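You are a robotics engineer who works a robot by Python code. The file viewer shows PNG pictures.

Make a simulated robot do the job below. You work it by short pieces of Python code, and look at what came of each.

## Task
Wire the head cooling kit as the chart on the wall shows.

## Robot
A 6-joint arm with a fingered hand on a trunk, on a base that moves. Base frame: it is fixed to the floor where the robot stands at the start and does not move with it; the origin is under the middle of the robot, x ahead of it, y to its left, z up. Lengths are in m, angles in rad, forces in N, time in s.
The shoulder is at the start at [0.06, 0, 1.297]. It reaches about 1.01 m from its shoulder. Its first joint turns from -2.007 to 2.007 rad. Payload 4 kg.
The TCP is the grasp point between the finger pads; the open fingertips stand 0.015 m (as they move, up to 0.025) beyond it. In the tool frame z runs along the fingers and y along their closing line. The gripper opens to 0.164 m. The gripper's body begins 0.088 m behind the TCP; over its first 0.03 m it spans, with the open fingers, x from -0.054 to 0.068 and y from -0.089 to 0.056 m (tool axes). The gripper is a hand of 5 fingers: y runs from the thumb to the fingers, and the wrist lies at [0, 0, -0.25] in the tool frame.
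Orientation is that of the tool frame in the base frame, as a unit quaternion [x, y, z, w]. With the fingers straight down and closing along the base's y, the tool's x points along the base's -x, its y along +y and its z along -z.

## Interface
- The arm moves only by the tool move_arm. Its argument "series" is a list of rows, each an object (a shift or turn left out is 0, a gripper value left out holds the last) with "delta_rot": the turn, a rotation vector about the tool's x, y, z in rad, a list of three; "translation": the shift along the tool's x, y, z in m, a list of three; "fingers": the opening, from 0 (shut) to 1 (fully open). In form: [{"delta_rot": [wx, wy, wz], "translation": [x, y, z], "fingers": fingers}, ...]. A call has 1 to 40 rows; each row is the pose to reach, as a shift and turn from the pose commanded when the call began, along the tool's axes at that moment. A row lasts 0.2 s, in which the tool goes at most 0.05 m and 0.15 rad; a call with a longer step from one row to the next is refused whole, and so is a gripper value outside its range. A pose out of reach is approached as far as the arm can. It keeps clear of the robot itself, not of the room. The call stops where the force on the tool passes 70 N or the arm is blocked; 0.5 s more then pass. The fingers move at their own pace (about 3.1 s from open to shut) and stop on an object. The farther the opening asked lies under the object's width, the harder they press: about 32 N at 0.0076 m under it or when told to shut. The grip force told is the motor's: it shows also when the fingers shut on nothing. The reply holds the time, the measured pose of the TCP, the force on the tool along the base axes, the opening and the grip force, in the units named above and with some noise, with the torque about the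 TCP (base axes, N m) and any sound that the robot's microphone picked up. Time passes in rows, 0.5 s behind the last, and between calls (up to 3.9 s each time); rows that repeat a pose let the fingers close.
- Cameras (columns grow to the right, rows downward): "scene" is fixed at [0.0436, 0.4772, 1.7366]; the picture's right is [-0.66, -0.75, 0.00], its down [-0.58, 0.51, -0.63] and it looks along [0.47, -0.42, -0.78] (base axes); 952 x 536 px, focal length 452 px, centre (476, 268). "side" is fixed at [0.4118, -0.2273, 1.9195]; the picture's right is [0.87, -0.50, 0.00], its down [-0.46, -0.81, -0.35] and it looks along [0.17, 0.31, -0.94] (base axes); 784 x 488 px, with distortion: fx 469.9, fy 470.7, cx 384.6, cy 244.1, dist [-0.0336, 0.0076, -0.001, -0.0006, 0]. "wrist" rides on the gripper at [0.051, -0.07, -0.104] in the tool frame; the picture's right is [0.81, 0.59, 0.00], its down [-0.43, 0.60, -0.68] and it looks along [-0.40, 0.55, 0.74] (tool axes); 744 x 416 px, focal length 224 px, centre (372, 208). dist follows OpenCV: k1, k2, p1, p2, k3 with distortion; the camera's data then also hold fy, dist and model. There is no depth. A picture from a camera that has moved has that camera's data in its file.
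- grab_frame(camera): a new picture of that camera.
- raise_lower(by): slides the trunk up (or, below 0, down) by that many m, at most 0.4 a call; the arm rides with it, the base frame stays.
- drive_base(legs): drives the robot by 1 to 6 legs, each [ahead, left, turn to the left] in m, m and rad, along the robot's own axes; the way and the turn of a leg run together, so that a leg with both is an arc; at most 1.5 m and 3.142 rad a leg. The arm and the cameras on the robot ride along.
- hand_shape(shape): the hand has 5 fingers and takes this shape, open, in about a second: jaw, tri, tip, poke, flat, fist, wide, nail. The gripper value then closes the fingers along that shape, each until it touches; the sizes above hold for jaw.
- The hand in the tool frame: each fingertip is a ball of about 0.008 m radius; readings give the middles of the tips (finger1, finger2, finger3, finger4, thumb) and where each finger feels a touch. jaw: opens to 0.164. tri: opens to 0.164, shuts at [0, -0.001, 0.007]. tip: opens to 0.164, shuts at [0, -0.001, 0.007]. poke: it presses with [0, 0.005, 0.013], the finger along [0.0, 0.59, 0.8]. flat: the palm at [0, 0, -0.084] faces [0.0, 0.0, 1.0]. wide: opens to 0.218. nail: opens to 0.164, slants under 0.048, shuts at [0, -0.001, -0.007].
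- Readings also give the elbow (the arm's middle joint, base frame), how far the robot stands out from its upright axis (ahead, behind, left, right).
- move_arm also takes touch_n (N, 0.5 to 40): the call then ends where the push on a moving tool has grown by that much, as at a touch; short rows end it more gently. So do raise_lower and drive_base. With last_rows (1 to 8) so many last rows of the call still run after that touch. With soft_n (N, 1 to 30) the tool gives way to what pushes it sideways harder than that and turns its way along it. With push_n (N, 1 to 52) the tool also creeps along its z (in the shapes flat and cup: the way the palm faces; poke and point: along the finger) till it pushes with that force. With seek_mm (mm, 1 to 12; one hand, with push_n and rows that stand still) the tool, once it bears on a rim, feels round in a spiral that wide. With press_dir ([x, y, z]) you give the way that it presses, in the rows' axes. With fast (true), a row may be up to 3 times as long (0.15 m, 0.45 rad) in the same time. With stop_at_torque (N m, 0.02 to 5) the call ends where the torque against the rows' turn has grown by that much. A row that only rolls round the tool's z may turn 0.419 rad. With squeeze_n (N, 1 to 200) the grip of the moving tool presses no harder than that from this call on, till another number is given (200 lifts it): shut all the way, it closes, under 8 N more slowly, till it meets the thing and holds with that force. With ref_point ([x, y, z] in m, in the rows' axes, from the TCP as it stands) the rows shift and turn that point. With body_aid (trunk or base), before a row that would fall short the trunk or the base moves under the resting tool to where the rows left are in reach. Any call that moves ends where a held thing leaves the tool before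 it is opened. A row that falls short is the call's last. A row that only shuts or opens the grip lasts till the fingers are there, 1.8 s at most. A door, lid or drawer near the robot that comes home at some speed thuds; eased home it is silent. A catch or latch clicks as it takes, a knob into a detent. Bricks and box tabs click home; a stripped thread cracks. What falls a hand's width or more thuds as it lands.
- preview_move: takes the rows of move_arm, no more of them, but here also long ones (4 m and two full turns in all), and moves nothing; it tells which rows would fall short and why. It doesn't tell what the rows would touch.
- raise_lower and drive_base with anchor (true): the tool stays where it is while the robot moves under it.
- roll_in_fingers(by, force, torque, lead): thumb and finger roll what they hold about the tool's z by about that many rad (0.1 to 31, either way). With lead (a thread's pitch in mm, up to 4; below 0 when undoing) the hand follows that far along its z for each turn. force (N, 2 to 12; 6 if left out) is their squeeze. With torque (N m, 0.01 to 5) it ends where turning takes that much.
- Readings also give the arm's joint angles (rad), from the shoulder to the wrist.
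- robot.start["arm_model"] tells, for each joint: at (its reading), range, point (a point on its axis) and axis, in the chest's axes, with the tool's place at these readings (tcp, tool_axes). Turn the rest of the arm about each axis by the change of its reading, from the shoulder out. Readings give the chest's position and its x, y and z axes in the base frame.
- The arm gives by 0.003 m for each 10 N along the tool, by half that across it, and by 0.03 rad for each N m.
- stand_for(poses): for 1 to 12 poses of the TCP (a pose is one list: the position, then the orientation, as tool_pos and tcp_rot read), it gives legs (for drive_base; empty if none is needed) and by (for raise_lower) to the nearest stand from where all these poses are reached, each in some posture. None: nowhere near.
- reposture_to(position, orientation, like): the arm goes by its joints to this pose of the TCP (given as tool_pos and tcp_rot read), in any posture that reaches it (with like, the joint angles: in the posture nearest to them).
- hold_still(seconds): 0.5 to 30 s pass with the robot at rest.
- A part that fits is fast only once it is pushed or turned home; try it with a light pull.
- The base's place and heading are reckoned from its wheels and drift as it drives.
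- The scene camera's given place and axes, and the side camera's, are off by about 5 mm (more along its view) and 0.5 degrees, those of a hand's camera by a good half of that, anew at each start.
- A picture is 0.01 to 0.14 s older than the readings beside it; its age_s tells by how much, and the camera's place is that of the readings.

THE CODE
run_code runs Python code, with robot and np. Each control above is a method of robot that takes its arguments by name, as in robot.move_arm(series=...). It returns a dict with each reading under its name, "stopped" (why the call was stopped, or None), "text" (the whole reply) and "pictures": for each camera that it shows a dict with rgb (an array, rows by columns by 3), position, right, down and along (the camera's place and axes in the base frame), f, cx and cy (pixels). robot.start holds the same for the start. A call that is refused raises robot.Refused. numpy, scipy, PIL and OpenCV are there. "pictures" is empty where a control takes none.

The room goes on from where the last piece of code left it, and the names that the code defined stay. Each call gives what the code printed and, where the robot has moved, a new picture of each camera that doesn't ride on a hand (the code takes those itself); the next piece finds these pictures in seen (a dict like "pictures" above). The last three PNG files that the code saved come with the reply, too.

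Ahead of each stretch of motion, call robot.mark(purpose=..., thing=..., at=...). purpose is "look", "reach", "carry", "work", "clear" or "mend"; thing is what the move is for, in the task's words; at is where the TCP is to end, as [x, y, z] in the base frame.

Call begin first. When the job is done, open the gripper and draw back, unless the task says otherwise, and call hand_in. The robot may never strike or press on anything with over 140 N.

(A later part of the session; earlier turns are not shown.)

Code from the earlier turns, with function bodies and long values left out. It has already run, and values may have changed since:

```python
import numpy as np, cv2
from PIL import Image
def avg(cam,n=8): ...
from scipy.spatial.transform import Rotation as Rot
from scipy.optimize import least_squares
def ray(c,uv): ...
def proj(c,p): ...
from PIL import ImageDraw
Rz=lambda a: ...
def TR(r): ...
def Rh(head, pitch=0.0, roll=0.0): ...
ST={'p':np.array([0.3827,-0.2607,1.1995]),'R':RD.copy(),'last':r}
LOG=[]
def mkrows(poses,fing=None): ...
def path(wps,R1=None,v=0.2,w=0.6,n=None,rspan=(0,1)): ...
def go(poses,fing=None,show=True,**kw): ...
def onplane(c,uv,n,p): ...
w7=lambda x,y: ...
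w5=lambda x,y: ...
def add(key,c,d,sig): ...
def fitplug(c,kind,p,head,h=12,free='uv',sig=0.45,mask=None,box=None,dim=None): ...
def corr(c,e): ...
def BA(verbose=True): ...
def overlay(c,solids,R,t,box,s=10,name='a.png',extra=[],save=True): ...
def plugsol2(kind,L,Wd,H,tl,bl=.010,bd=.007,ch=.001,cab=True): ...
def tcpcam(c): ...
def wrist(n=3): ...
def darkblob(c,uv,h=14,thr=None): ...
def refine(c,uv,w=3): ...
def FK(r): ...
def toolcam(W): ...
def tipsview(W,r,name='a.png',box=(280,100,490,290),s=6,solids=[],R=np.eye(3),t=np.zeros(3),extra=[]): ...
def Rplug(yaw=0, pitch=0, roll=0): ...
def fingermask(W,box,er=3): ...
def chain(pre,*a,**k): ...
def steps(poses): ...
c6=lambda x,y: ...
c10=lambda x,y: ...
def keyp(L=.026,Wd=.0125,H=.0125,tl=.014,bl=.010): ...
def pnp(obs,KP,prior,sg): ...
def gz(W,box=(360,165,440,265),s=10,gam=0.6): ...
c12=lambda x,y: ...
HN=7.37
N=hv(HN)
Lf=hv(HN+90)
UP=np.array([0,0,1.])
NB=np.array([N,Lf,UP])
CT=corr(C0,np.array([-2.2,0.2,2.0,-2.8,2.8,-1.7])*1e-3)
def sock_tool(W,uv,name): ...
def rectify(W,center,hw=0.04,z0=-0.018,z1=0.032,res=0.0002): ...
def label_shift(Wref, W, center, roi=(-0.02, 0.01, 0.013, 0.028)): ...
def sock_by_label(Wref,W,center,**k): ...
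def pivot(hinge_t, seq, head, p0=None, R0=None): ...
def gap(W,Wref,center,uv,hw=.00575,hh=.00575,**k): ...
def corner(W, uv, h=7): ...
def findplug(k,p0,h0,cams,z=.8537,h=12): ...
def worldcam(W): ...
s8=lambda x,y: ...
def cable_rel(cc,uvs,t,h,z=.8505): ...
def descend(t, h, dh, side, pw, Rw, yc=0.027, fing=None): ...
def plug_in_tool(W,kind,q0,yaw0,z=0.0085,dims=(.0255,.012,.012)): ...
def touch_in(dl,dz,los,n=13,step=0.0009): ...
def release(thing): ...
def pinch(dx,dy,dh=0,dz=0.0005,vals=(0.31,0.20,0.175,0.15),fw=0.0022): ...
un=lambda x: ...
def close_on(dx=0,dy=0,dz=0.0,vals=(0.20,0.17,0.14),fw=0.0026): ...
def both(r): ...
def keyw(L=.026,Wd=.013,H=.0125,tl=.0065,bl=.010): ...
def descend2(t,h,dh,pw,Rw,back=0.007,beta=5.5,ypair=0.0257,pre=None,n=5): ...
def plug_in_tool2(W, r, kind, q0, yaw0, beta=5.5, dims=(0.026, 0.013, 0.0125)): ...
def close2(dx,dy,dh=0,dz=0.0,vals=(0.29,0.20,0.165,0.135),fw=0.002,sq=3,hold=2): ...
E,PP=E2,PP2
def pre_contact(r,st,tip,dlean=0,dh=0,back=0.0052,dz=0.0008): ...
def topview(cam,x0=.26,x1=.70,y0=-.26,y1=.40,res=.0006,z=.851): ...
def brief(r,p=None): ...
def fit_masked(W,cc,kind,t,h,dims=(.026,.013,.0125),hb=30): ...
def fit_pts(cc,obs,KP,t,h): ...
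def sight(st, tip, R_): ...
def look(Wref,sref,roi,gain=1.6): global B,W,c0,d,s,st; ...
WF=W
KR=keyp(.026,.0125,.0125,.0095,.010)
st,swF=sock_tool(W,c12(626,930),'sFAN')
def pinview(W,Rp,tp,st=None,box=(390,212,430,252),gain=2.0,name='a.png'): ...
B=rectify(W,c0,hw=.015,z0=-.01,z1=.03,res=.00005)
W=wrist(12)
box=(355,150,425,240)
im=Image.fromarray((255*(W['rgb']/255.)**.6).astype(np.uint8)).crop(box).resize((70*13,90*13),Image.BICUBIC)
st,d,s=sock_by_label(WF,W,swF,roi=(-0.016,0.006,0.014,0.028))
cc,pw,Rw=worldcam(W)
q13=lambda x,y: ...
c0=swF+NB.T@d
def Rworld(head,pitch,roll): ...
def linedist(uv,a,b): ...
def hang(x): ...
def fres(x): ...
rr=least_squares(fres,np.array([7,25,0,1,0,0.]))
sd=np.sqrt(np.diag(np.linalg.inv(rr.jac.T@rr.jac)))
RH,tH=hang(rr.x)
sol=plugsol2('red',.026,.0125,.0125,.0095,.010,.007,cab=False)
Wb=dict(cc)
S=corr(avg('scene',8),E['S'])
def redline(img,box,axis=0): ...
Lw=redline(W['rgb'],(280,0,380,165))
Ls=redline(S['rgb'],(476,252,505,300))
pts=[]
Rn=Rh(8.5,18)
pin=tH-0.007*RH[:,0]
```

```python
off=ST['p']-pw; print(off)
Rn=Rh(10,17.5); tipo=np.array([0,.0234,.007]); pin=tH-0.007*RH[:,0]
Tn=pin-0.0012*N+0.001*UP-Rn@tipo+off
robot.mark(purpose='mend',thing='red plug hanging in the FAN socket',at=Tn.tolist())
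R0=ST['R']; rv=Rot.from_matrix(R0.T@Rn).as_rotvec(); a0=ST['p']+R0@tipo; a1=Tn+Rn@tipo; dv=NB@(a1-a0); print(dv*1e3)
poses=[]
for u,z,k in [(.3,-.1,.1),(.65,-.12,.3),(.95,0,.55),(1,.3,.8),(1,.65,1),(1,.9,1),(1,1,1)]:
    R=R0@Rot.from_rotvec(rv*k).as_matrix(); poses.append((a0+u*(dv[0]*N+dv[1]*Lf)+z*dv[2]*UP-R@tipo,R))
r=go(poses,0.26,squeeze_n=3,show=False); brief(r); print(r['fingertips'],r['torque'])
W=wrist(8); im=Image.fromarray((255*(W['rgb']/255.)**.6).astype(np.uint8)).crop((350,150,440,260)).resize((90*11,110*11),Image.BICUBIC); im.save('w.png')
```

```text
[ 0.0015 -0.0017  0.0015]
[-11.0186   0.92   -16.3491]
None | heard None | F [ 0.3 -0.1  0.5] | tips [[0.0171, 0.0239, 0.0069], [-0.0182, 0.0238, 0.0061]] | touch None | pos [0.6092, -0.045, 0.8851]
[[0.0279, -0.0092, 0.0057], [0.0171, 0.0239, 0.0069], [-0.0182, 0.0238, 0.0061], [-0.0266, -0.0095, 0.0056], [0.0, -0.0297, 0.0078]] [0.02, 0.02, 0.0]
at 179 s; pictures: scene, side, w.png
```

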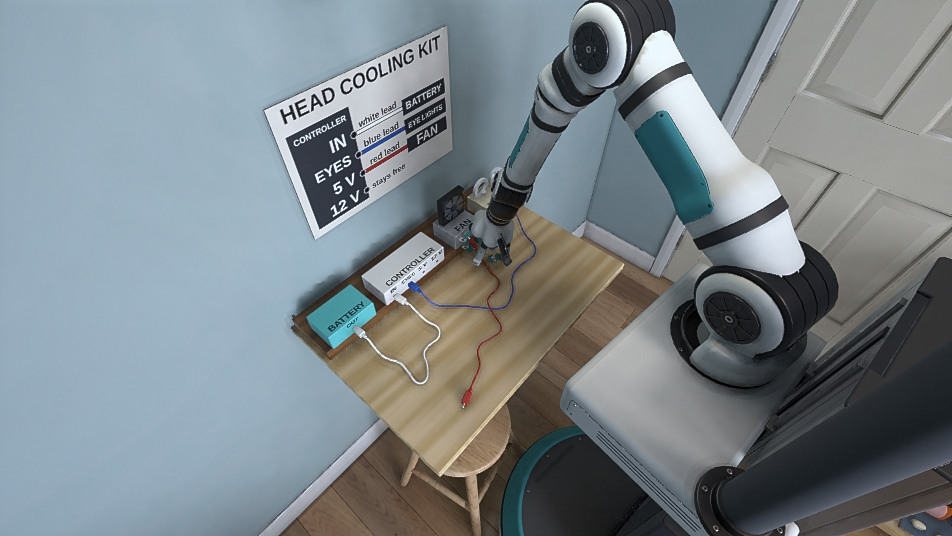

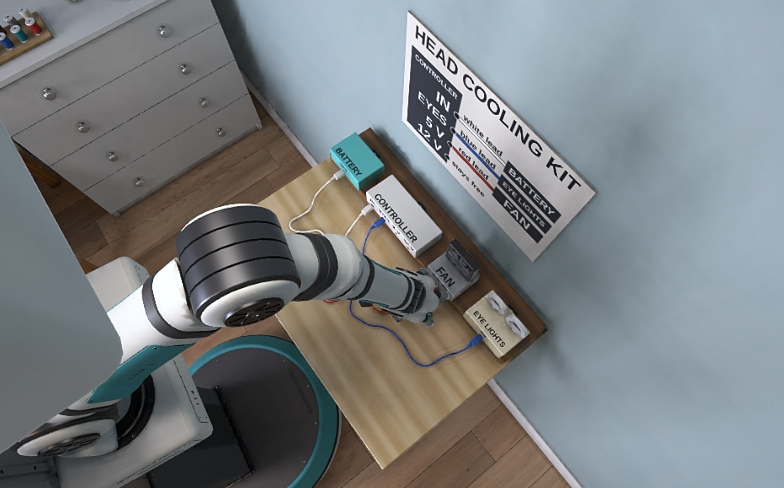

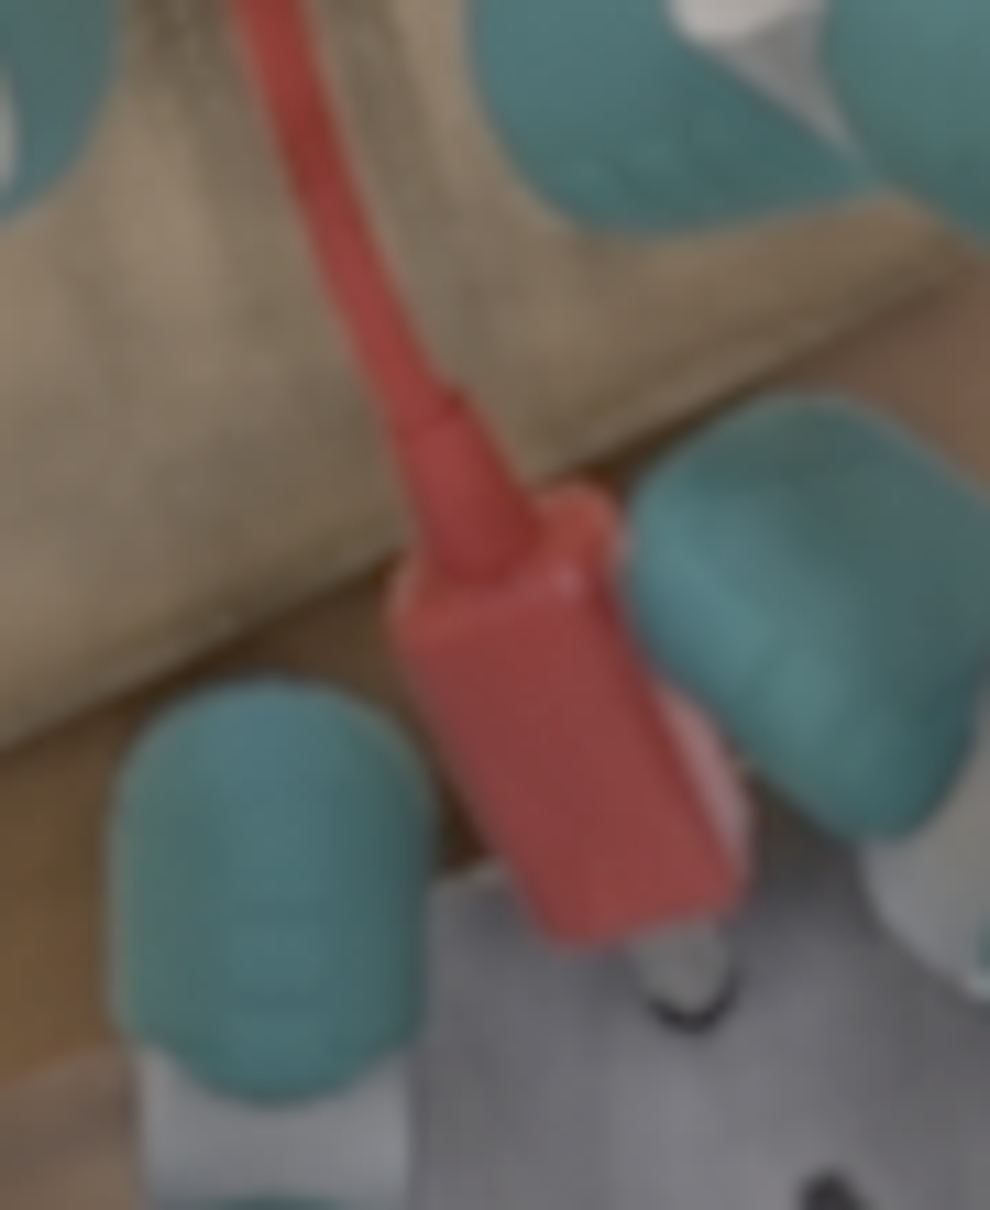

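```python
q11=lambda x,y:np.array([350+x/11,150+y/11])
cc1=cc; cc,pw,Rw=worldcam(W)
st,sw=sock_tool(W,q11(690,985),'sFAN'); st2,d2,s2=sock_by_label(WF,W,swF,roi=(-0.012,0.008,0.012,0.020)); print(st,st2,d2,s2)
c0=sw
KR['rtn']=np.array([-.0125,.00575,.00575])
ob={'rtf':(q11(399,630),.5),'rbn':(q11(592,492),.5),'ftf':(q11(562,943),.5),'ftn':(q11(736,900),.6),'rtn':(q11(572,587),.7),'boot':(q11(430,412),.7),'tip':(q11(688,976),.7)}
def fres(x):
    R,t=hang(x); return np.r_[np.concatenate([(proj(cc,R@KR[k]+t)-uv)/sg for k,(uv,sg) in ob.items()]),(x[3]-0.7)/1.0,x[4]/.4,x[5]/.4]
rr=least_squares(fres,np.array([2,25,5,1,0,0.])); sd=np.sqrt(np.diag(np.linalg.inv(rr.jac.T@rr.jac))); print(rr.x,sd,np.round(rr.fun,1))
RH,tH=hang(rr.x); pin=tH-0.007*RH[:,0]; print('centre rel socket',NB@(tH-c0)*1e3,'in tool',Rw.T@(tH-pw)*1e3,'pinch point in tool',Rw.T@(pin-pw)*1e3)
Wb=dict(cc); Wb['rgb']=(255*(W['rgb']/255.)**.6).astype(np.uint8); overlay(Wb,sol,RH,tH,(350,150,440,260),11,name='a.png');
# free fit in the tool frame, as a check
KR2=dict(KR); pnp(ob,KR2,np.array([0,7,-8,8,5]),np.array([5,10,10,10,10]));
```

```text
[-0.003   0.0527  0.003 ] [-0.0028  0.0528  0.0027] [ 0.     -0.001  -0.0002] 0.98735034
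[-1.1085 30.1787  7.773   0.259   0.4119 -0.2065] [0.6158 1.3592 1.7751 0.52   0.2657 0.3617] [ 0.3  0.9 -0.2 -1.2 -1.2  0.5 -1.4  0.4  1.1 -1.   0.   0.4  1.   0.9 -0.4  1.  -0.5]
centre rel socket [-19.0164   3.2466 -11.3871] in tool [ 1.1207 31.4042  8.4175] pinch point in tool [ 2.2936 24.7039 10.0698]
c mm [ 0.7792 32.408   9.5432] ypr [-9.3284 13.833   5.429 ] sd [0.7054 1.4988 1.6017 0.7259 1.643  1.9121] tip [-0.0028  0.054   0.0042] res [ 0.4  0.9 -0.1 -0.9 -0.8 -0.1 -1.4 -0.   0.7 -0.9 -0.   0.7  1.5  0.4  0.7  0.3 -0.1  0.6  0. ]
at 179 s; pictures: a.png
```

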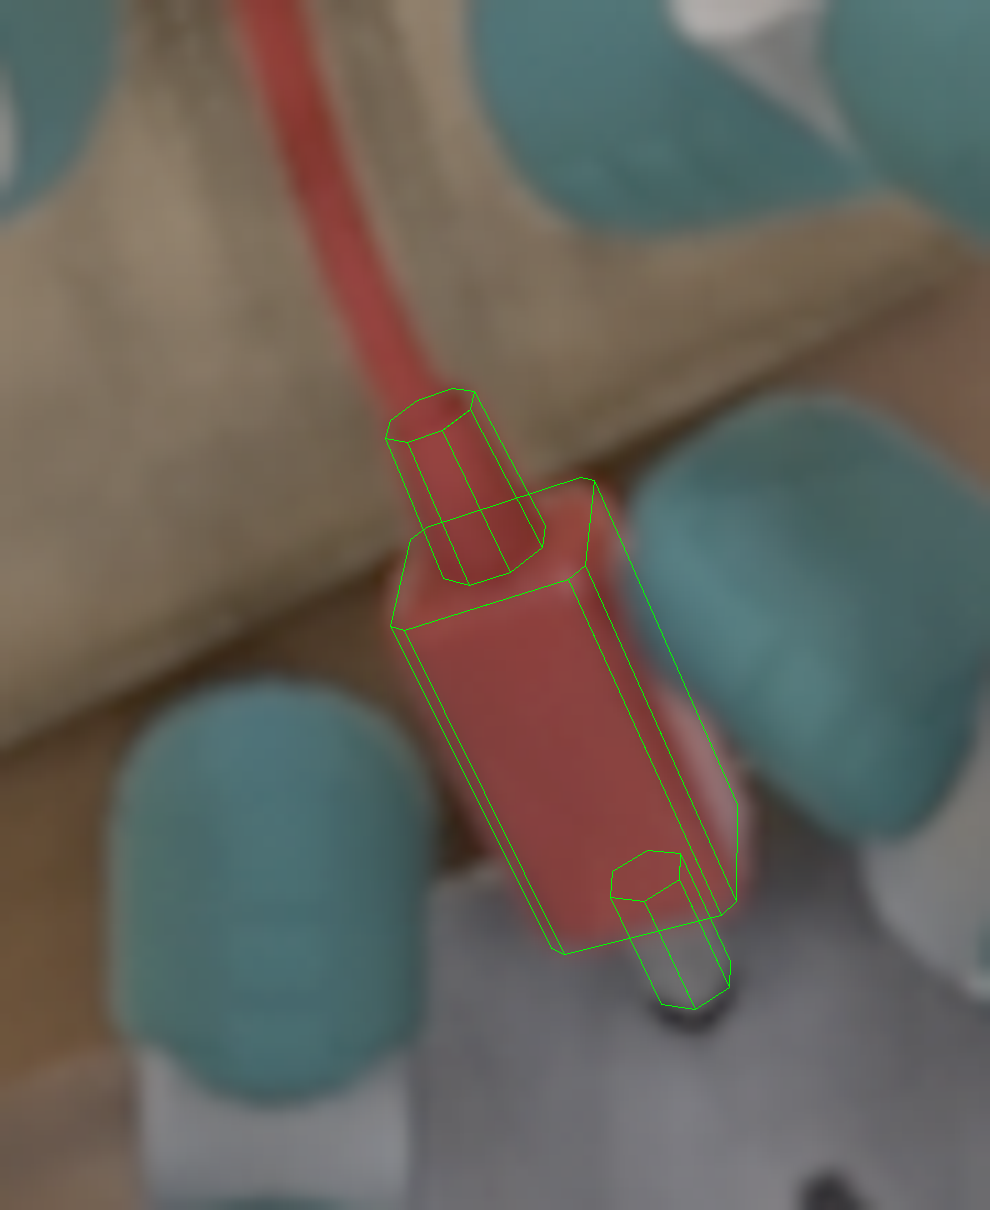

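```python
p=ST['p'].copy(); R0=ST['R']; Rn=Rh(10,18.5); hg=np.array([0,.02,.007])
def at(x,y,z): return (p+R0@(hg+1e-3*np.array([x,y,z]))-Rn@hg,Rn)
poses=[at(2.2,0.8,3.0),at(2.2,0.8,3.0),at(2.2,3.5,3.2),at(2.2,5.3,3.2),at(2.2,6.2,3.2),at(2.2,6.9,3.2),at(2.2,6.9,3.2),at(2.2,6.9,3.2)]
robot.mark(purpose='mend',thing='red plug hanging in the FAN socket',at=poses[-1][0].tolist())
r=go(poses,[.26,.215,.215,.185,.16,.135,.135,.135],squeeze_n=3,show=False); brief(r); print(r['fingertips'],r['torque'],r['width'],r['finger_force'])
W=wrist(3); gz(W,s=12,gam=.6).save('w.png')
```

```text
None | heard None | F [ 0.1 -0.6 -0.2] | tips [[0.0134, 0.017, 0.0047], [-0.0138, 0.0179, 0.0048]] | touch [None, [0.007, 0.0163, 0.0046], [-0.0083, 0.0189, 0.0054], None, None] | pos [0.6172, -0.0409, 0.8837]
[[0.0186, -0.0054, 0.0049], [0.0134, 0.017, 0.0047], [-0.0138, 0.0179, 0.0048], [-0.0188, -0.0066, 0.0036], [0.0001, -0.0202, 0.005]] [0.02, 0.02, 0.01] 0.0318 3.5
at 191 s; pictures: scene, side, w.png
```

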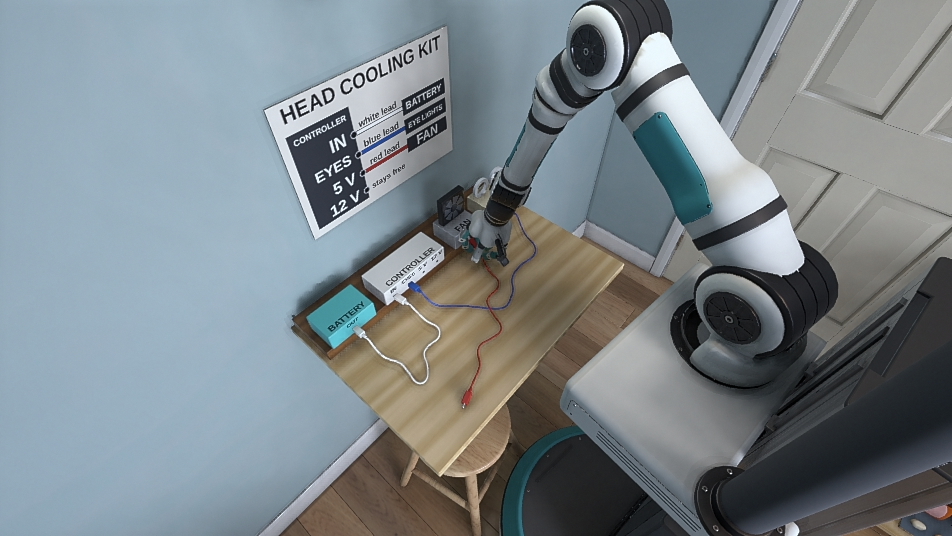

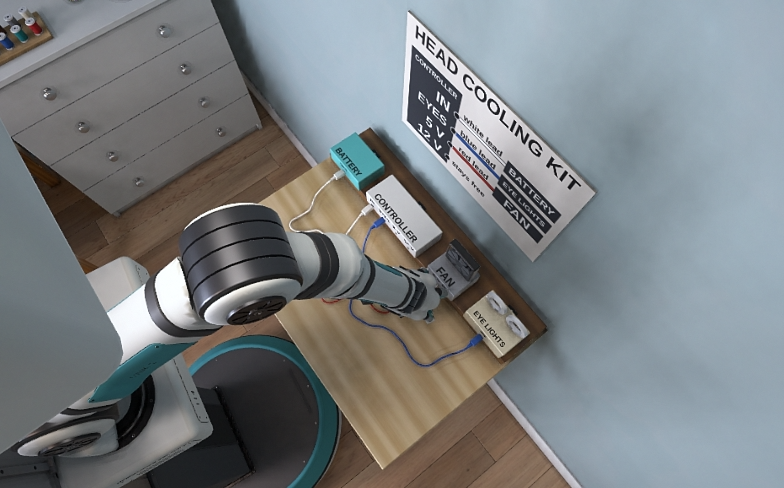

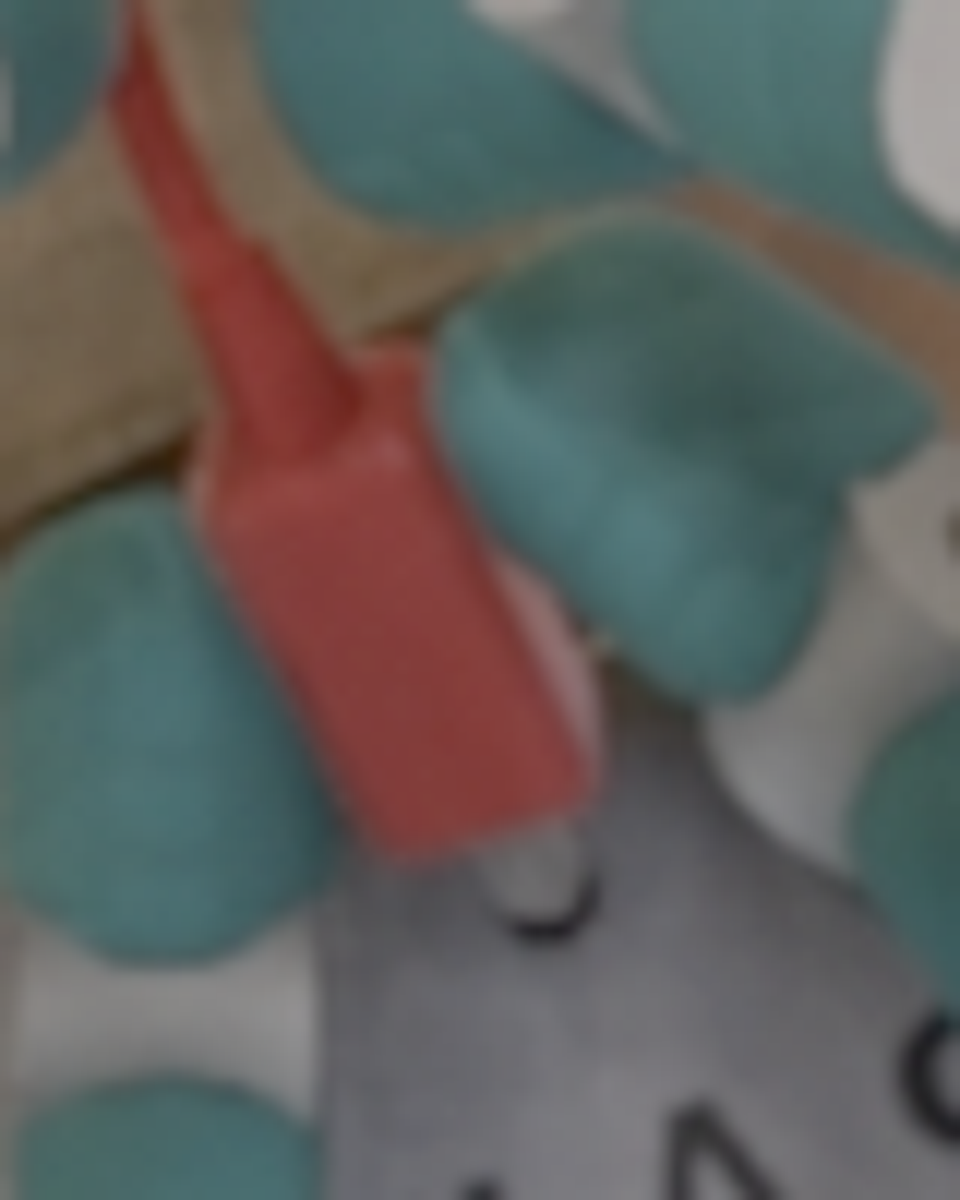

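```python
W=wrist(8); cc,pw,Rw=worldcam(W); st,d,s=sock_by_label(WF,W,swF,roi=(-0.012,0.008,0.012,0.020)); print(st,d,s,(proj(CT,st)-[360,165])*12)
c0=swF+NB.T@d
ob={'rtf':(c12(203,512),.5),'rbn':(c12(415,348),.7),'ftf':(c12(392,862),.5),'ftn':(c12(585,808),.6),'rtn':(c12(390,455),.7),'boot':(c12(232,262),.7),'tip':(c12(540,885),.7)}
rr=least_squares(fres,np.array([2,25,5,1,0,0.])); sd=np.sqrt(np.diag(np.linalg.inv(rr.jac.T@rr.jac))); print(rr.x,sd,np.round(rr.fun,1))
RH,tH=hang(rr.x); print('centre in tool',Rw.T@(tH-pw)*1e3)
hg=np.array([0,.0174,.005]); v=NB@Rw@(st-hg); print('pinch->socket',v*1e3,np.linalg.norm(v),'pinch in plug',RH.T@(pw+Rw@hg-tH)*1e3)
Wb=dict(cc); Wb['rgb']=(255*(W['rgb']/255.)**.6).astype(np.uint8); overlay(Wb,sol,RH,tH,(360,165,440,265),12,name='a.png');
```

```text
[-0.0054  0.0461 -0.0002] [ 0.     -0.001   0.0006] 0.9865347 [550.7129 892.7894]
[-0.586  29.6785  7.399   0.2314 -0.0409 -0.1104] [0.6316 1.3231 1.929  0.528  0.2679 0.359 ] [-0.3  0.6  0.2 -0.9 -0.5 -0.5 -0.9 -0.   1.3 -0.5 -0.4  0.5  1.3  1.1 -0.5 -0.1 -0.3]
centre in tool [-1.9127 24.5417  4.628 ]
pinch->socket [25.9286 -4.2514 13.6655] 0.029616062462820968 pinch in plug [-7.2694  0.8152  1.1363]
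at 194 s; pictures: a.png
```

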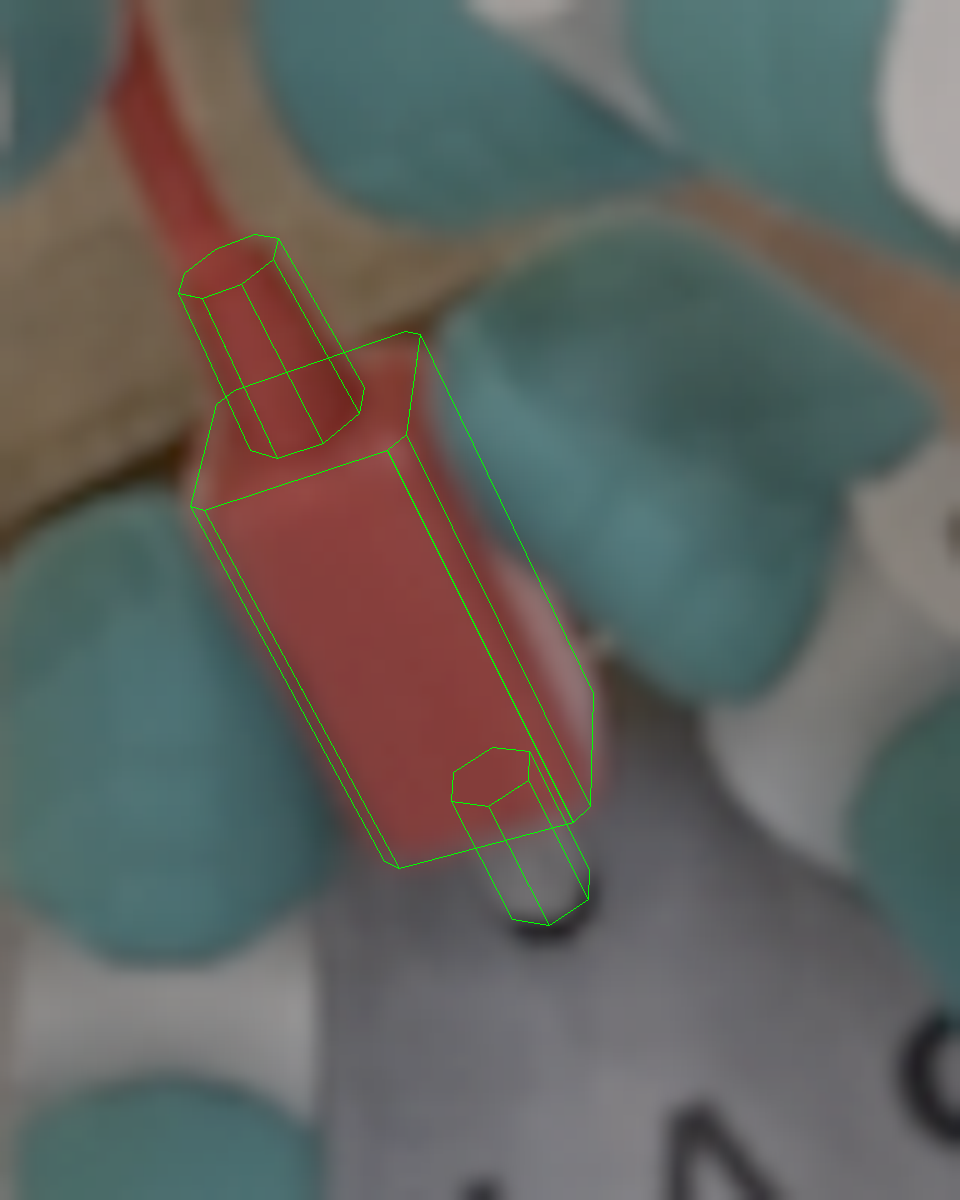

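```python
sock=ST['p']+ST['R']@st; L0=np.linalg.norm(v); ph0=np.arcsin(v[2]/L0); ps0=np.arctan2(v[1],v[0])
lean0=np.degrees(np.arcsin(ST['R'][2,1])); poses=[]
for u,dl in [(0.02,1.0),(.14,1.4),(.28,1.6),(.42,1.8),(.56,2.0),(.7,2.2),(.82,2.5),(.92,2.8),(1,3.2)]:
    ph=ph0+(np.radians(-1)-ph0)*u; ps=ps0*(1-min(1,u*1.2)); L=L0-dl*1e-3
    vec=L*(np.cos(ph)*np.cos(ps)*N+np.cos(ph)*np.sin(ps)*Lf+np.sin(ph)*UP)
    R=Rh(10-1.5*u,lean0+(12-lean0)*min(1,u*1.25)); poses.append((sock-vec-R@hg,R))
robot.mark(purpose='work',thing='red plug into the FAN',at=poses[-1][0].tolist())
print(np.round([NB@(q[0]-ST['p'])*1e3 for q in poses],1))
r=go(poses,touch_n=6,show=False); brief(r); print(r['torque'],r['width'],r['finger_force']); look(WF,swF,(-0.016,0.006,0.014,0.028),2.0)
```

```text
[[ 0.6 -0.2  1.1]
 [ 0.1 -0.6  3.1]
 [-0.5 -1.2  5.4]
 [-1.  -1.8  7.6]
 [-1.3 -2.5  9.9]
 [-1.4 -3.2 12.2]
 [-1.3 -3.7 14.1]
 [-1.  -3.8 15.5]
 [-0.6 -3.7 16.5]]
None | heard None | F [-2.2  0.1 -0.8] | tips [[0.0139, 0.016, 0.005], [-0.0141, 0.017, 0.0052]] | touch [None, [0.0084, 0.0151, 0.0049], [-0.0069, 0.0169, 0.0045], None, None] | pos [0.6152, -0.0456, 0.9004]
[0.01, 0.05, 0.04] 0.0303 3.6
socket in tool [-0.0006  0.0444  0.0115] [ 0.     -0.0012  0.0002] 0.98 [583.1689 701.5214] pinch->socket [28.5815  0.0571 -0.7847] lean 11.4
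at 197 s; pictures: scene, side, w.png, b.png
```

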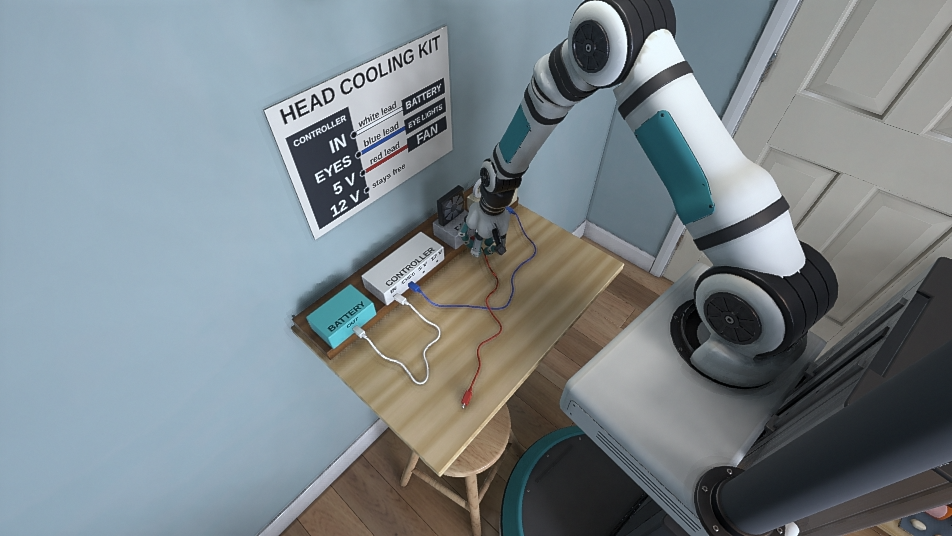

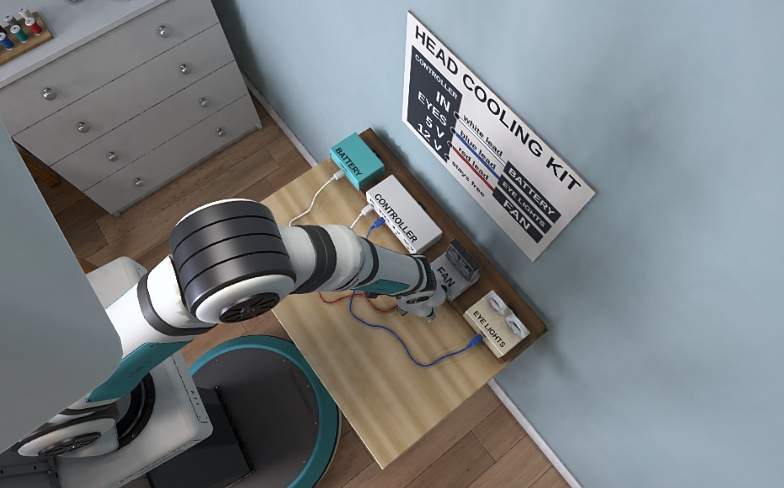

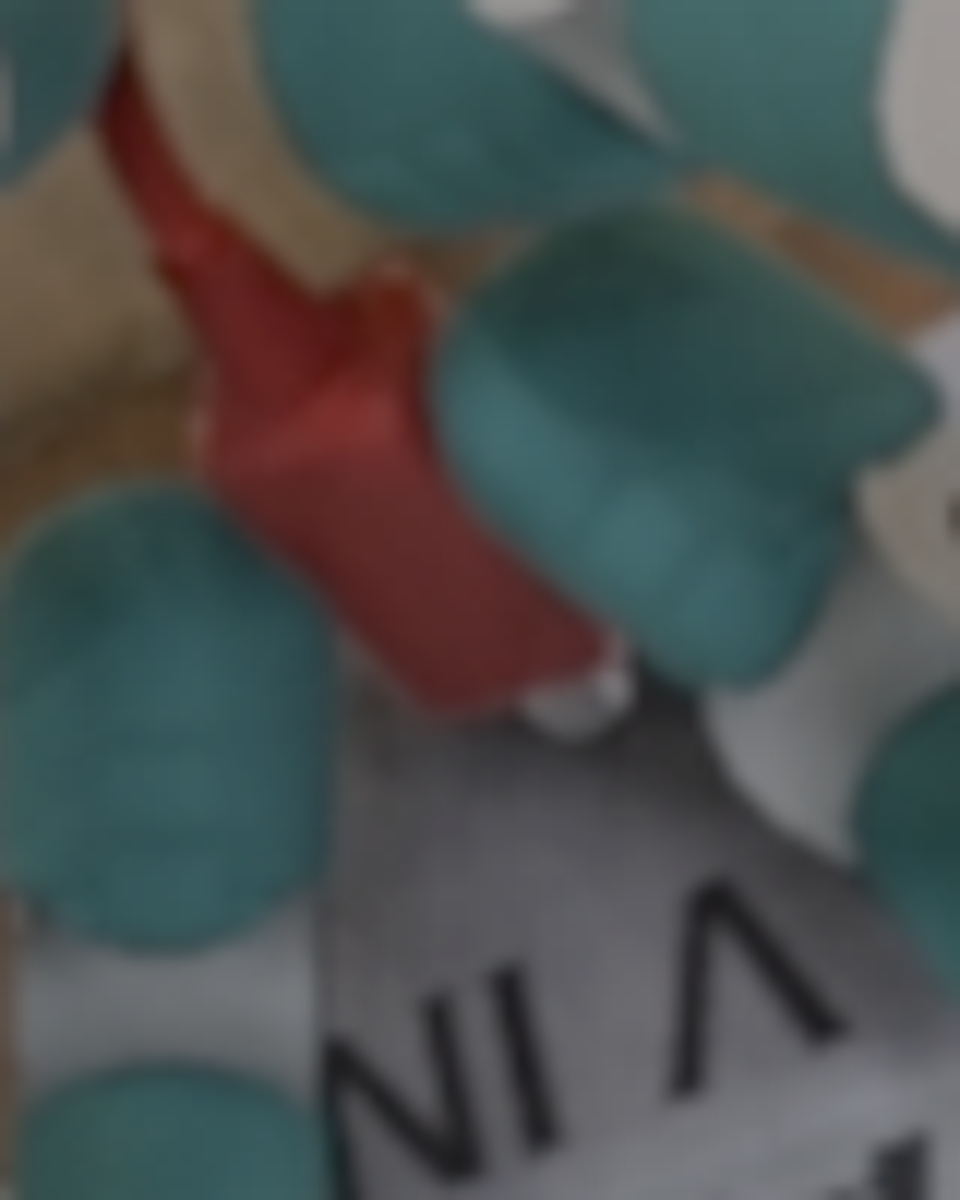

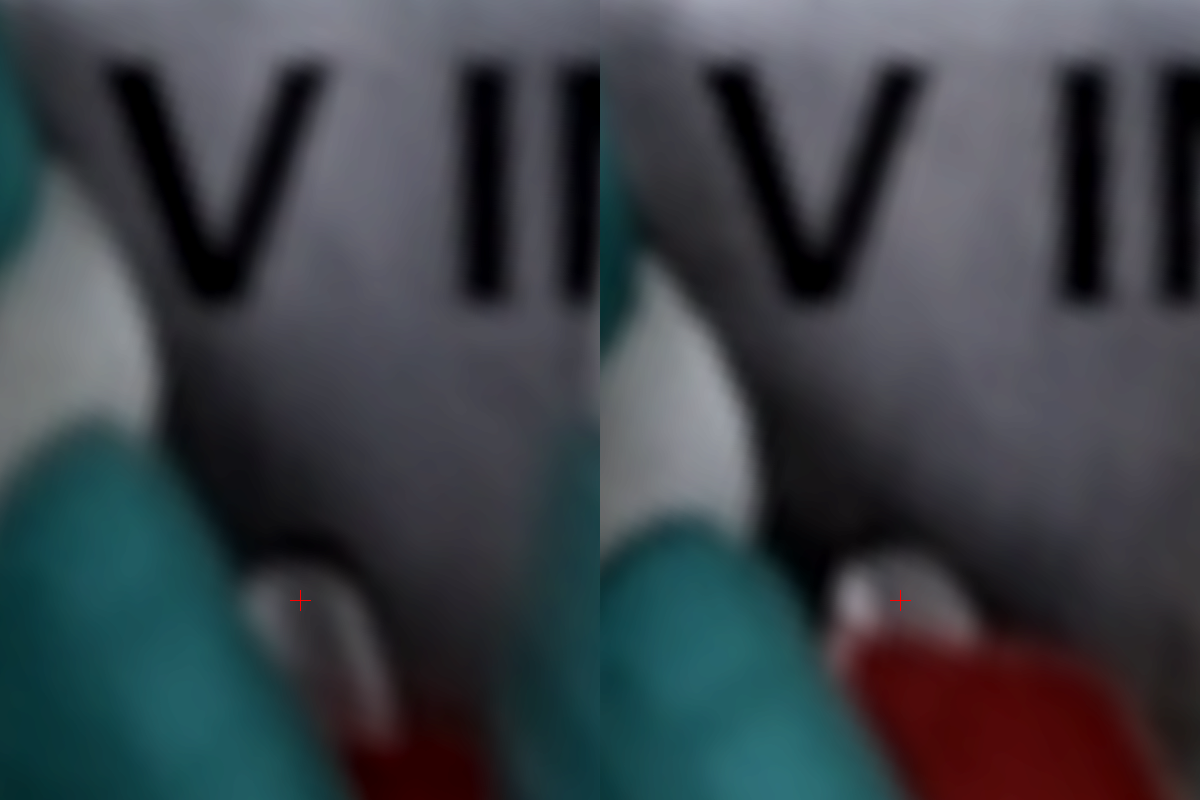

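```python
cc,pw,Rw=worldcam(W)
ob={'rtf':(c12(208,468),.5),'rbn':(c12(400,268),.6),'ftf':(c12(440,712),.5),'ftn':(c12(612,655),.9),'rtn':(c12(378,388),.8),'boot':(c12(182,230),.7)}
def fres(x):
    R,t=hang(x); return np.r_[np.concatenate([(proj(cc,R@KR[k]+t)-uv)/sg for k,(uv,sg) in ob.items()]),(x[3]-1.5)/3.0,x[4]/.4,x[5]/.4]
rr=least_squares(fres,np.array([7,5,5,1,0,0.])); sd=np.sqrt(np.diag(np.linalg.inv(rr.jac.T@rr.jac))); print(rr.x,sd,np.round(rr.fun,1))
RH,tH=hang(rr.x); print('centre in tool',Rw.T@(tH-pw)*1e3,'pinch in plug',RH.T@(pw+Rw@np.array([0,.0165,.005])-tH)*1e3)
Wb=dict(cc); Wb['rgb']=(255*(W['rgb']/255.)**.6).astype(np.uint8); overlay(Wb,sol,RH,tH,(360,165,440,265),12,name='a.png');
```

```text
[ 7.6622 11.8093  9.0418  2.2183  0.4134 -0.3464] [0.8494 1.6153 2.0732 0.7671 0.3147 0.3741] [-0.9 -0.1 -0.7 -2.4 -0.3  1.8 -0.2  1.1  0.4  0.8  1.1  0.3  0.2  1.  -0.9]
centre in tool [ 0.07   24.0145 11.9587] pinch in plug [-7.482   0.8853  6.9377]
at 197 s; pictures: a.png
```

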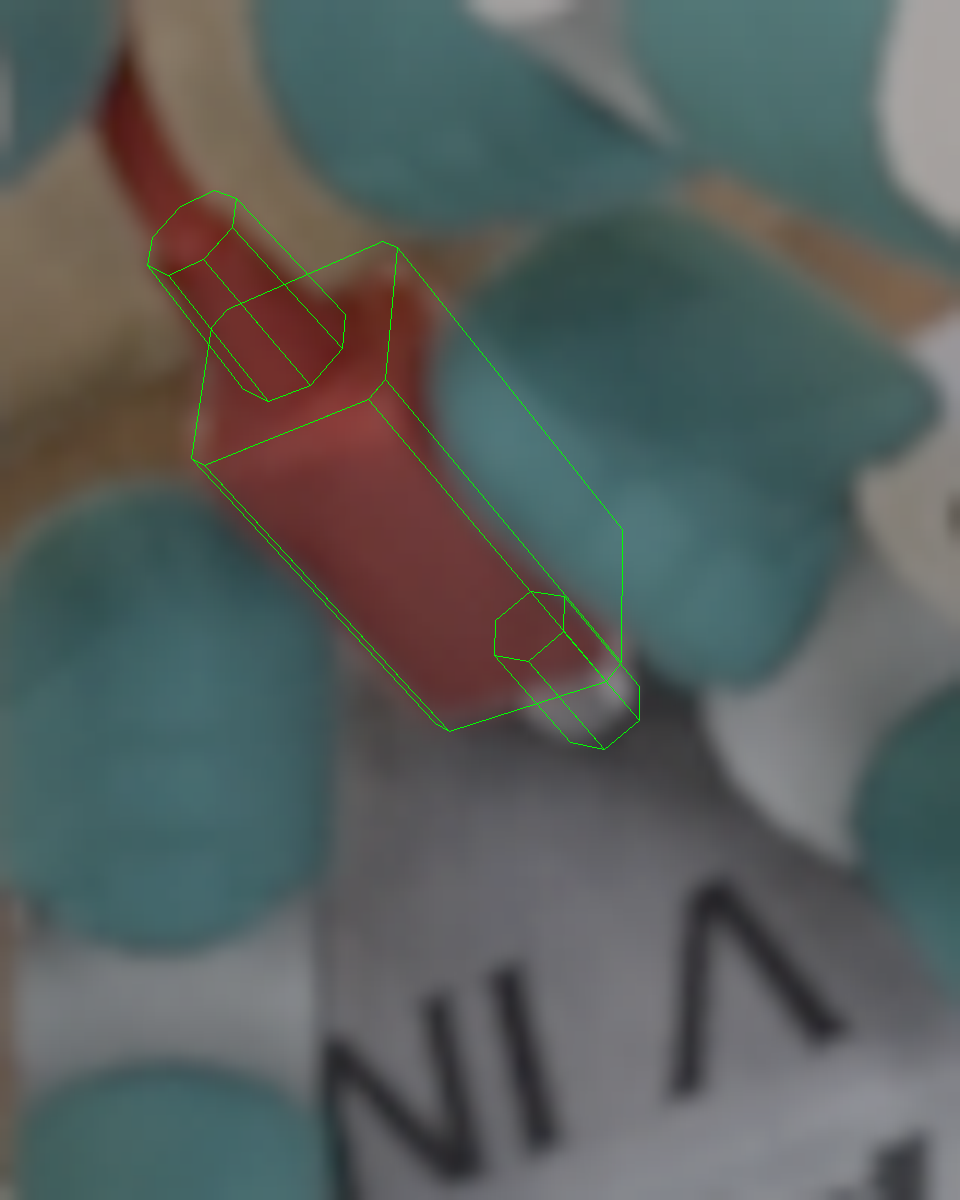

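```python
for q in LOG:
    if q['width']<0.04:
        ft=np.round(np.array(q['fingertips'])*1e3).astype(int).tolist(); tc=q.get('touch'); tt=''.join('x' if k else '-' for k in tc) if tc else '-----'
        print(q['time_s'],'w',q['width'],'f',q['finger_force'],tt,ft[1],ft[2],'f1',ft[0],'th',ft[4],'F',q['force'],(q['stopped'] or '')[:40],q.get('heard') or '')
```

```text
13.4 w 0.0227 f 0.0 -xx-- [14, 17, 7] [-14, 16, 7] f1 [18, -6, 7] th [0, -19, 7] F [1.0, -0.1, 0.0] stopped in row 5: the held thing left th 
15.9 w 0.0165 f 0.1 -xx-- [13, 14, 9] [-13, 15, 9] f1 [15, -4, 6] th [0, -18, 7] F [-0.3, 0.6, 0.0] stopped in row 7: the held thing left th 
20.2 w 0.0164 f 0.0 -xx-- [12, 13, 7] [-12, 14, 7] f1 [15, -5, 6] th [0, -17, 7] F [0.0, -0.4, 0.0]  
21.7 w 0.016 f 0.1 -xx-- [12, 13, 7] [-11, 13, 7] f1 [15, -5, 6] th [0, -17, 7] F [-0.4, -0.3, 0.2]  
24.0 w 0.0161 f 0.0 -xx-- [12, 13, 7] [-11, 13, 7] f1 [15, -5, 6] th [0, -17, 7] F [0.1, 0.1, 0.5] stopped in row 9: the force on the tool  
26.4 w 0.0168 f 0.1 -xx-- [12, 11, 6] [-10, 12, 6] f1 [15, -5, 6] th [0, -16, 7] F [-2.1, 0.1, -2.1]  
30.1 w 0.0168 f 0.0 -xx-- [12, 8, 5] [-11, 10, 5] f1 [16, -6, 6] th [0, -16, 7] F [-12.3, -1.3, -3.4]  
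32.0 w 0.0176 f 0.0 -xx-- [12, 9, 6] [-11, 10, 6] f1 [16, -6, 6] th [0, -16, 6] F [-14.9, -1.2, -2.4]  snap
33.1 w 0.0161 f 0.1 -xx-- [13, 8, 6] [-11, 9, 5] f1 [16, -6, 6] th [-1, -18, 7] F [-23.0, -1.2, -1.6]  
34.8 w 0.0168 f 0.0 -xx-- [12, 14, 8] [-10, 17, 8] f1 [16, -6, 6] th [1, -15, 5] F [-5.0, 0.2, -2.1]  
36.4 w 0.0176 f 0.0 -xx-- [12, 15, 9] [-10, 17, 8] f1 [16, -6, 6] th [0, -16, 5] F [4.2, 1.9, -3.5]  
57.0 w 0.0179 f 0.1 -xx-- [13, 15, 8] [-14, 14, 8] f1 [15, -5, 6] th [0, -19, 8] F [0.1, 0.0, 0.3]  
60.4 w 0.0187 f 0.0 -xx-- [12, 14, 8] [-12, 14, 7] f1 [16, -5, 6] th [0, -18, 7] F [0.2, -0.5, 0.2]  
61.5 w 0.019 f 0.0 -xx-- [12, 14, 8] [-12, 14, 7] f1 [16, -5, 6] th [0, -18, 7] F [-0.5, -0.1, -0.1]  
63.5 w 0.0185 f 0.1 -xx-- [12, 14, 8] [-12, 14, 7] f1 [16, -5, 6] th [0, -18, 7] F [-0.4, 1.0, 0.2] stopped in row 7: the force on the tool  
66.0 w 0.0197 f 0.2 -xx-- [12, 14, 8] [-12, 14, 7] f1 [16, -5, 6] th [0, -18, 6] F [-5.6, -0.3, -2.2]  
68.5 w 0.0187 f 0.0 -xx-- [12, 9, 5] [-12, 9, 4] f1 [16, -5, 6] th [0, -19, 7] F [-20.2, -2.6, -0.3]  snap
70.4 w 0.0187 f 0.2 -xx-- [11, 20, 9] [-11, 19, 8] f1 [16, -5, 6] th [0, -19, 7] F [-3.1, 0.4, -1.6]  
71.7 w 0.0187 f 0.1 -xx-- [12, 18, 8] [-11, 19, 9] f1 [16, -5, 6] th [0, -19, 7] F [8.4, 3.2, -3.2]  
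82.3 w 0.0239 f 0.2 ----- [12, 17, 7] [-12, 16, 7] f1 [19, -7, 6] th [0, -20, 7] F [-0.5, -0.8, 0.0]  
87.2 w 0.0271 f 24.6 -x--- [12, 7, 2] [-12, 8, 2] f1 [6, -1, -3] th [0, -10, 1] F [0.3, -0.4, 0.9]  
94.0 w 0.0238 f 0.0 -xx-- [13, 16, 6] [-13, 16, 6] f1 [17, -5, 5] th [0, -15, 5] F [0.1, -0.6, -0.5]  
95.3 w 0.0213 f 0.1 -xx-- [13, 15, 8] [-13, 15, 7] f1 [18, -6, 7] th [0, -19, 7] F [0.8, -0.2, 0.1]  
101.8 w 0.0214 f 0.1 -xx-- [12, 16, 7] [-12, 16, 7] f1 [18, -6, 7] th [0, -19, 7] F [0.2, 0.8, -0.2]  
103.2 w 0.0221 f 0.0 -xx-- [12, 15, 7] [-12, 16, 8] f1 [18, -6, 7] th [0, -19, 7] F [0.5, 0.5, 0.1]  
104.7 w 0.0211 f 0.1 -xx-- [12, 15, 7] [-12, 16, 8] f1 [18, -6, 7] th [0, -19, 7] F [-1.4, 0.5, -0.2] stopped in row 4: the force on the tool  
106.5 w 0.0225 f 0.0 -xx-- [12, 15, 7] [-12, 16, 8] f1 [18, -6, 7] th [0, -18, 6] F [-2.2, -0.7, -1.2] stopped in row 6: the force on the tool  
108.4 w 0.023 f 0.0 -xx-- [12, 15, 6] [-12, 14, 6] f1 [18, -6, 7] th [0, -20, 5] F [-7.3, -0.5, -4.8]  
111.1 w 0.0214 f 0.0 -xx-- [12, 16, 6] [-12, 15, 7] f1 [18, -6, 7] th [0, -19, 7] F [-8.0, -1.3, -4.5]  
112.5 w 0.021 f 0.1 -xx-- [12, 16, 6] [-12, 15, 6] f1 [18, -6, 7] th [0, -19, 7] F [-14.0, -1.9, -3.3]  snap
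113.8 w 0.0229 f 0.1 -xx-- [11, 19, 7] [-12, 18, 8] f1 [18, -6, 7] th [0, -19, 5] F [-2.5, -1.0, -0.8]  
114.9 w 0.0206 f 0.1 -xx-- [11, 21, 8] [-12, 20, 8] f1 [18, -6, 7] th [0, -20, 8] F [6.4, 0.3, -3.0]  
132.6 w 0.0265 f 2.6 -xx-- [13, 14, 6] [-14, 16, 6] f1 [17, -7, 5] th [0, -18, 5] F [-0.3, -0.2, -0.7]  
137.7 w 0.0227 f 0.0 -xx-- [12, 16, 7] [-13, 14, 7] f1 [18, -6, 7] th [0, -19, 6] F [0.0, -1.1, -0.2]  
138.9 w 0.0227 f 0.1 -xx-- [12, 16, 7] [-11, 16, 7] f1 [18, -6, 7] th [0, -19, 6] F [-0.3, -0.3, 0.4]  
140.9 w 0.0227 f 0.0 -xx-- [12, 16, 7] [-12, 15, 7] f1 [18, -6, 7] th [0, -19, 6] F [-2.4, -1.2, 0.0] stopped in row 7: the force on the tool  
143.2 w 0.0223 f 0.0 -xx-- [12, 16, 7] [-12, 15, 7] f1 [18, -6, 7] th [1, -20, 7] F [-8.0, -0.9, -0.6]  
144.6 w 0.0225 f 0.0 -xx-- [12, 14, 6] [-11, 13, 6] f1 [18, -6, 7] th [0, -20, 6] F [-12.2, -1.1, -1.0]  snap
146.0 w 0.0212 f 0.0 -xx-- [12, 20, 9] [-12, 20, 8] f1 [18, -6, 7] th [0, -17, 6] F [3.2, 0.4, -0.4]  
157.2 w 0.0301 f 3.0 -xx-- [13, 15, 5] [-14, 16, 5] f1 [17, -6, 5] th [0, -21, 6] F [0.3, -0.1, 0.7]  
161.3 w 0.0299 f 2.6 -xx-- [13, 15, 5] [-14, 15, 4] f1 [17, -6, 5] th [0, -20, 6] F [0.2, -0.5, 0.1]  
166.0 w 0.0299 f 2.9 -xx-- [13, 15, 5] [-14, 15, 4] f1 [17, -6, 5] th [0, -20, 6] F [0.2, -0.9, 0.0]  
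168.1 w 0.0299 f 3.2 -xx-- [13, 15, 5] [-14, 15, 4] f1 [17, -6, 5] th [0, -20, 6] F [-0.3, -0.2, -0.4]  
173.6 w 0.0295 f 3.1 -xx-- [14, 15, 6] [-13, 13, 5] f1 [17, -6, 5] th [0, -20, 6] F [0.1, 0.0, 0.0] stopped in row 11: the force on the tool 
176.2 w 0.0235 f 0.0 -xx-- [12, 11, 4] [-12, 10, 4] f1 [12, -4, 1] th [0, -15, 4] F [-1.6, -0.1, -1.2]  
190.6 w 0.0318 f 3.5 -xx-- [13, 17, 5] [-14, 18, 5] f1 [19, -5, 5] th [0, -20, 5] F [0.2, -0.6, -0.2]  
195.9 w 0.0303 f 3.6 -xx-- [14, 16, 5] [-14, 17, 5] f1 [19, -5, 5] th [0, -21, 6] F [-2.2, -0.2, -0.8]
at 197 s; pictures: none, as the robot has not moved
```

```python
Hg=np.array([0,.0165,.005]); m0=TR(r)[0]
poses=pivot(Hg,[(0.8,0.8,0.2),(1.6,1.6,0.4),(2.5,2.2,0.6),(3.4,2.6,0.8),(4.3,2.8,1.0)],HN)
r=go(poses,touch_n=5,show=False); brief(r); print('moved',NB@(TR(r)[0]-m0)*1e3,r['torque'],r['width'],r['finger_force'])
def look(Wref,sref,roi,gain=1.6,n=3):
    global W,st,d,s,c0,B,cc,pw,Rw
    W=wrist(n); st,d,s=sock_by_label(Wref,W,sref,roi=roi); R_=TR(ST['last'])[1]; cc,pw,Rw=worldcam(W)
    hg=np.array(ST['last']['fingertips'])[1:3].mean(0)
    print('socket in tool',st,d,round(float(s),2),(proj(CT,st)-[360,165])*12,'pinch->socket',NB@R_@(st-hg)*1e3,'lean %.1f'%np.degrees(np.arcsin(R_[2,1])))
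    gz(W,s=12,gam=.6).save('w.png'); c0=sref+NB.T@d; A=B; B=rectify(W,c0,hw=.015,z0=-.01,z1=.03,res=.00005)
    I=Image.fromarray(np.clip((np.hstack([A,B])-5.)*gain,0,255).astype(np.uint8)); dr=ImageDraw.Draw(I)
    for x in(300,900): dr.line([x-10,600,x+10,600],fill='red');dr.line([x,590,x,610],fill='red')
    I.save('b.png')
look(WF,swF,(-0.016,0.006,0.014,0.028),2.2)
```

```text
None | heard None | F [1.1 0.1 0.5] | tips [[0.0108, 0.014, 0.0047], [-0.0117, 0.0154, 0.0039]] | touch None | pos [0.62, -0.0451, 0.9038]
moved [ 4.8245 -0.1199  3.4   ] [-0.02, 0.01, 0.0] 0.0285 3.1
socket in tool [-0.0003  0.0392  0.0141] [ 0.     -0.0008  0.0014] 0.97 [540.9501 622.9399] pinch->socket [26.0424  0.6505 -4.4078] lean 12.1
at 202 s; pictures: scene, side, w.png, b.png
```

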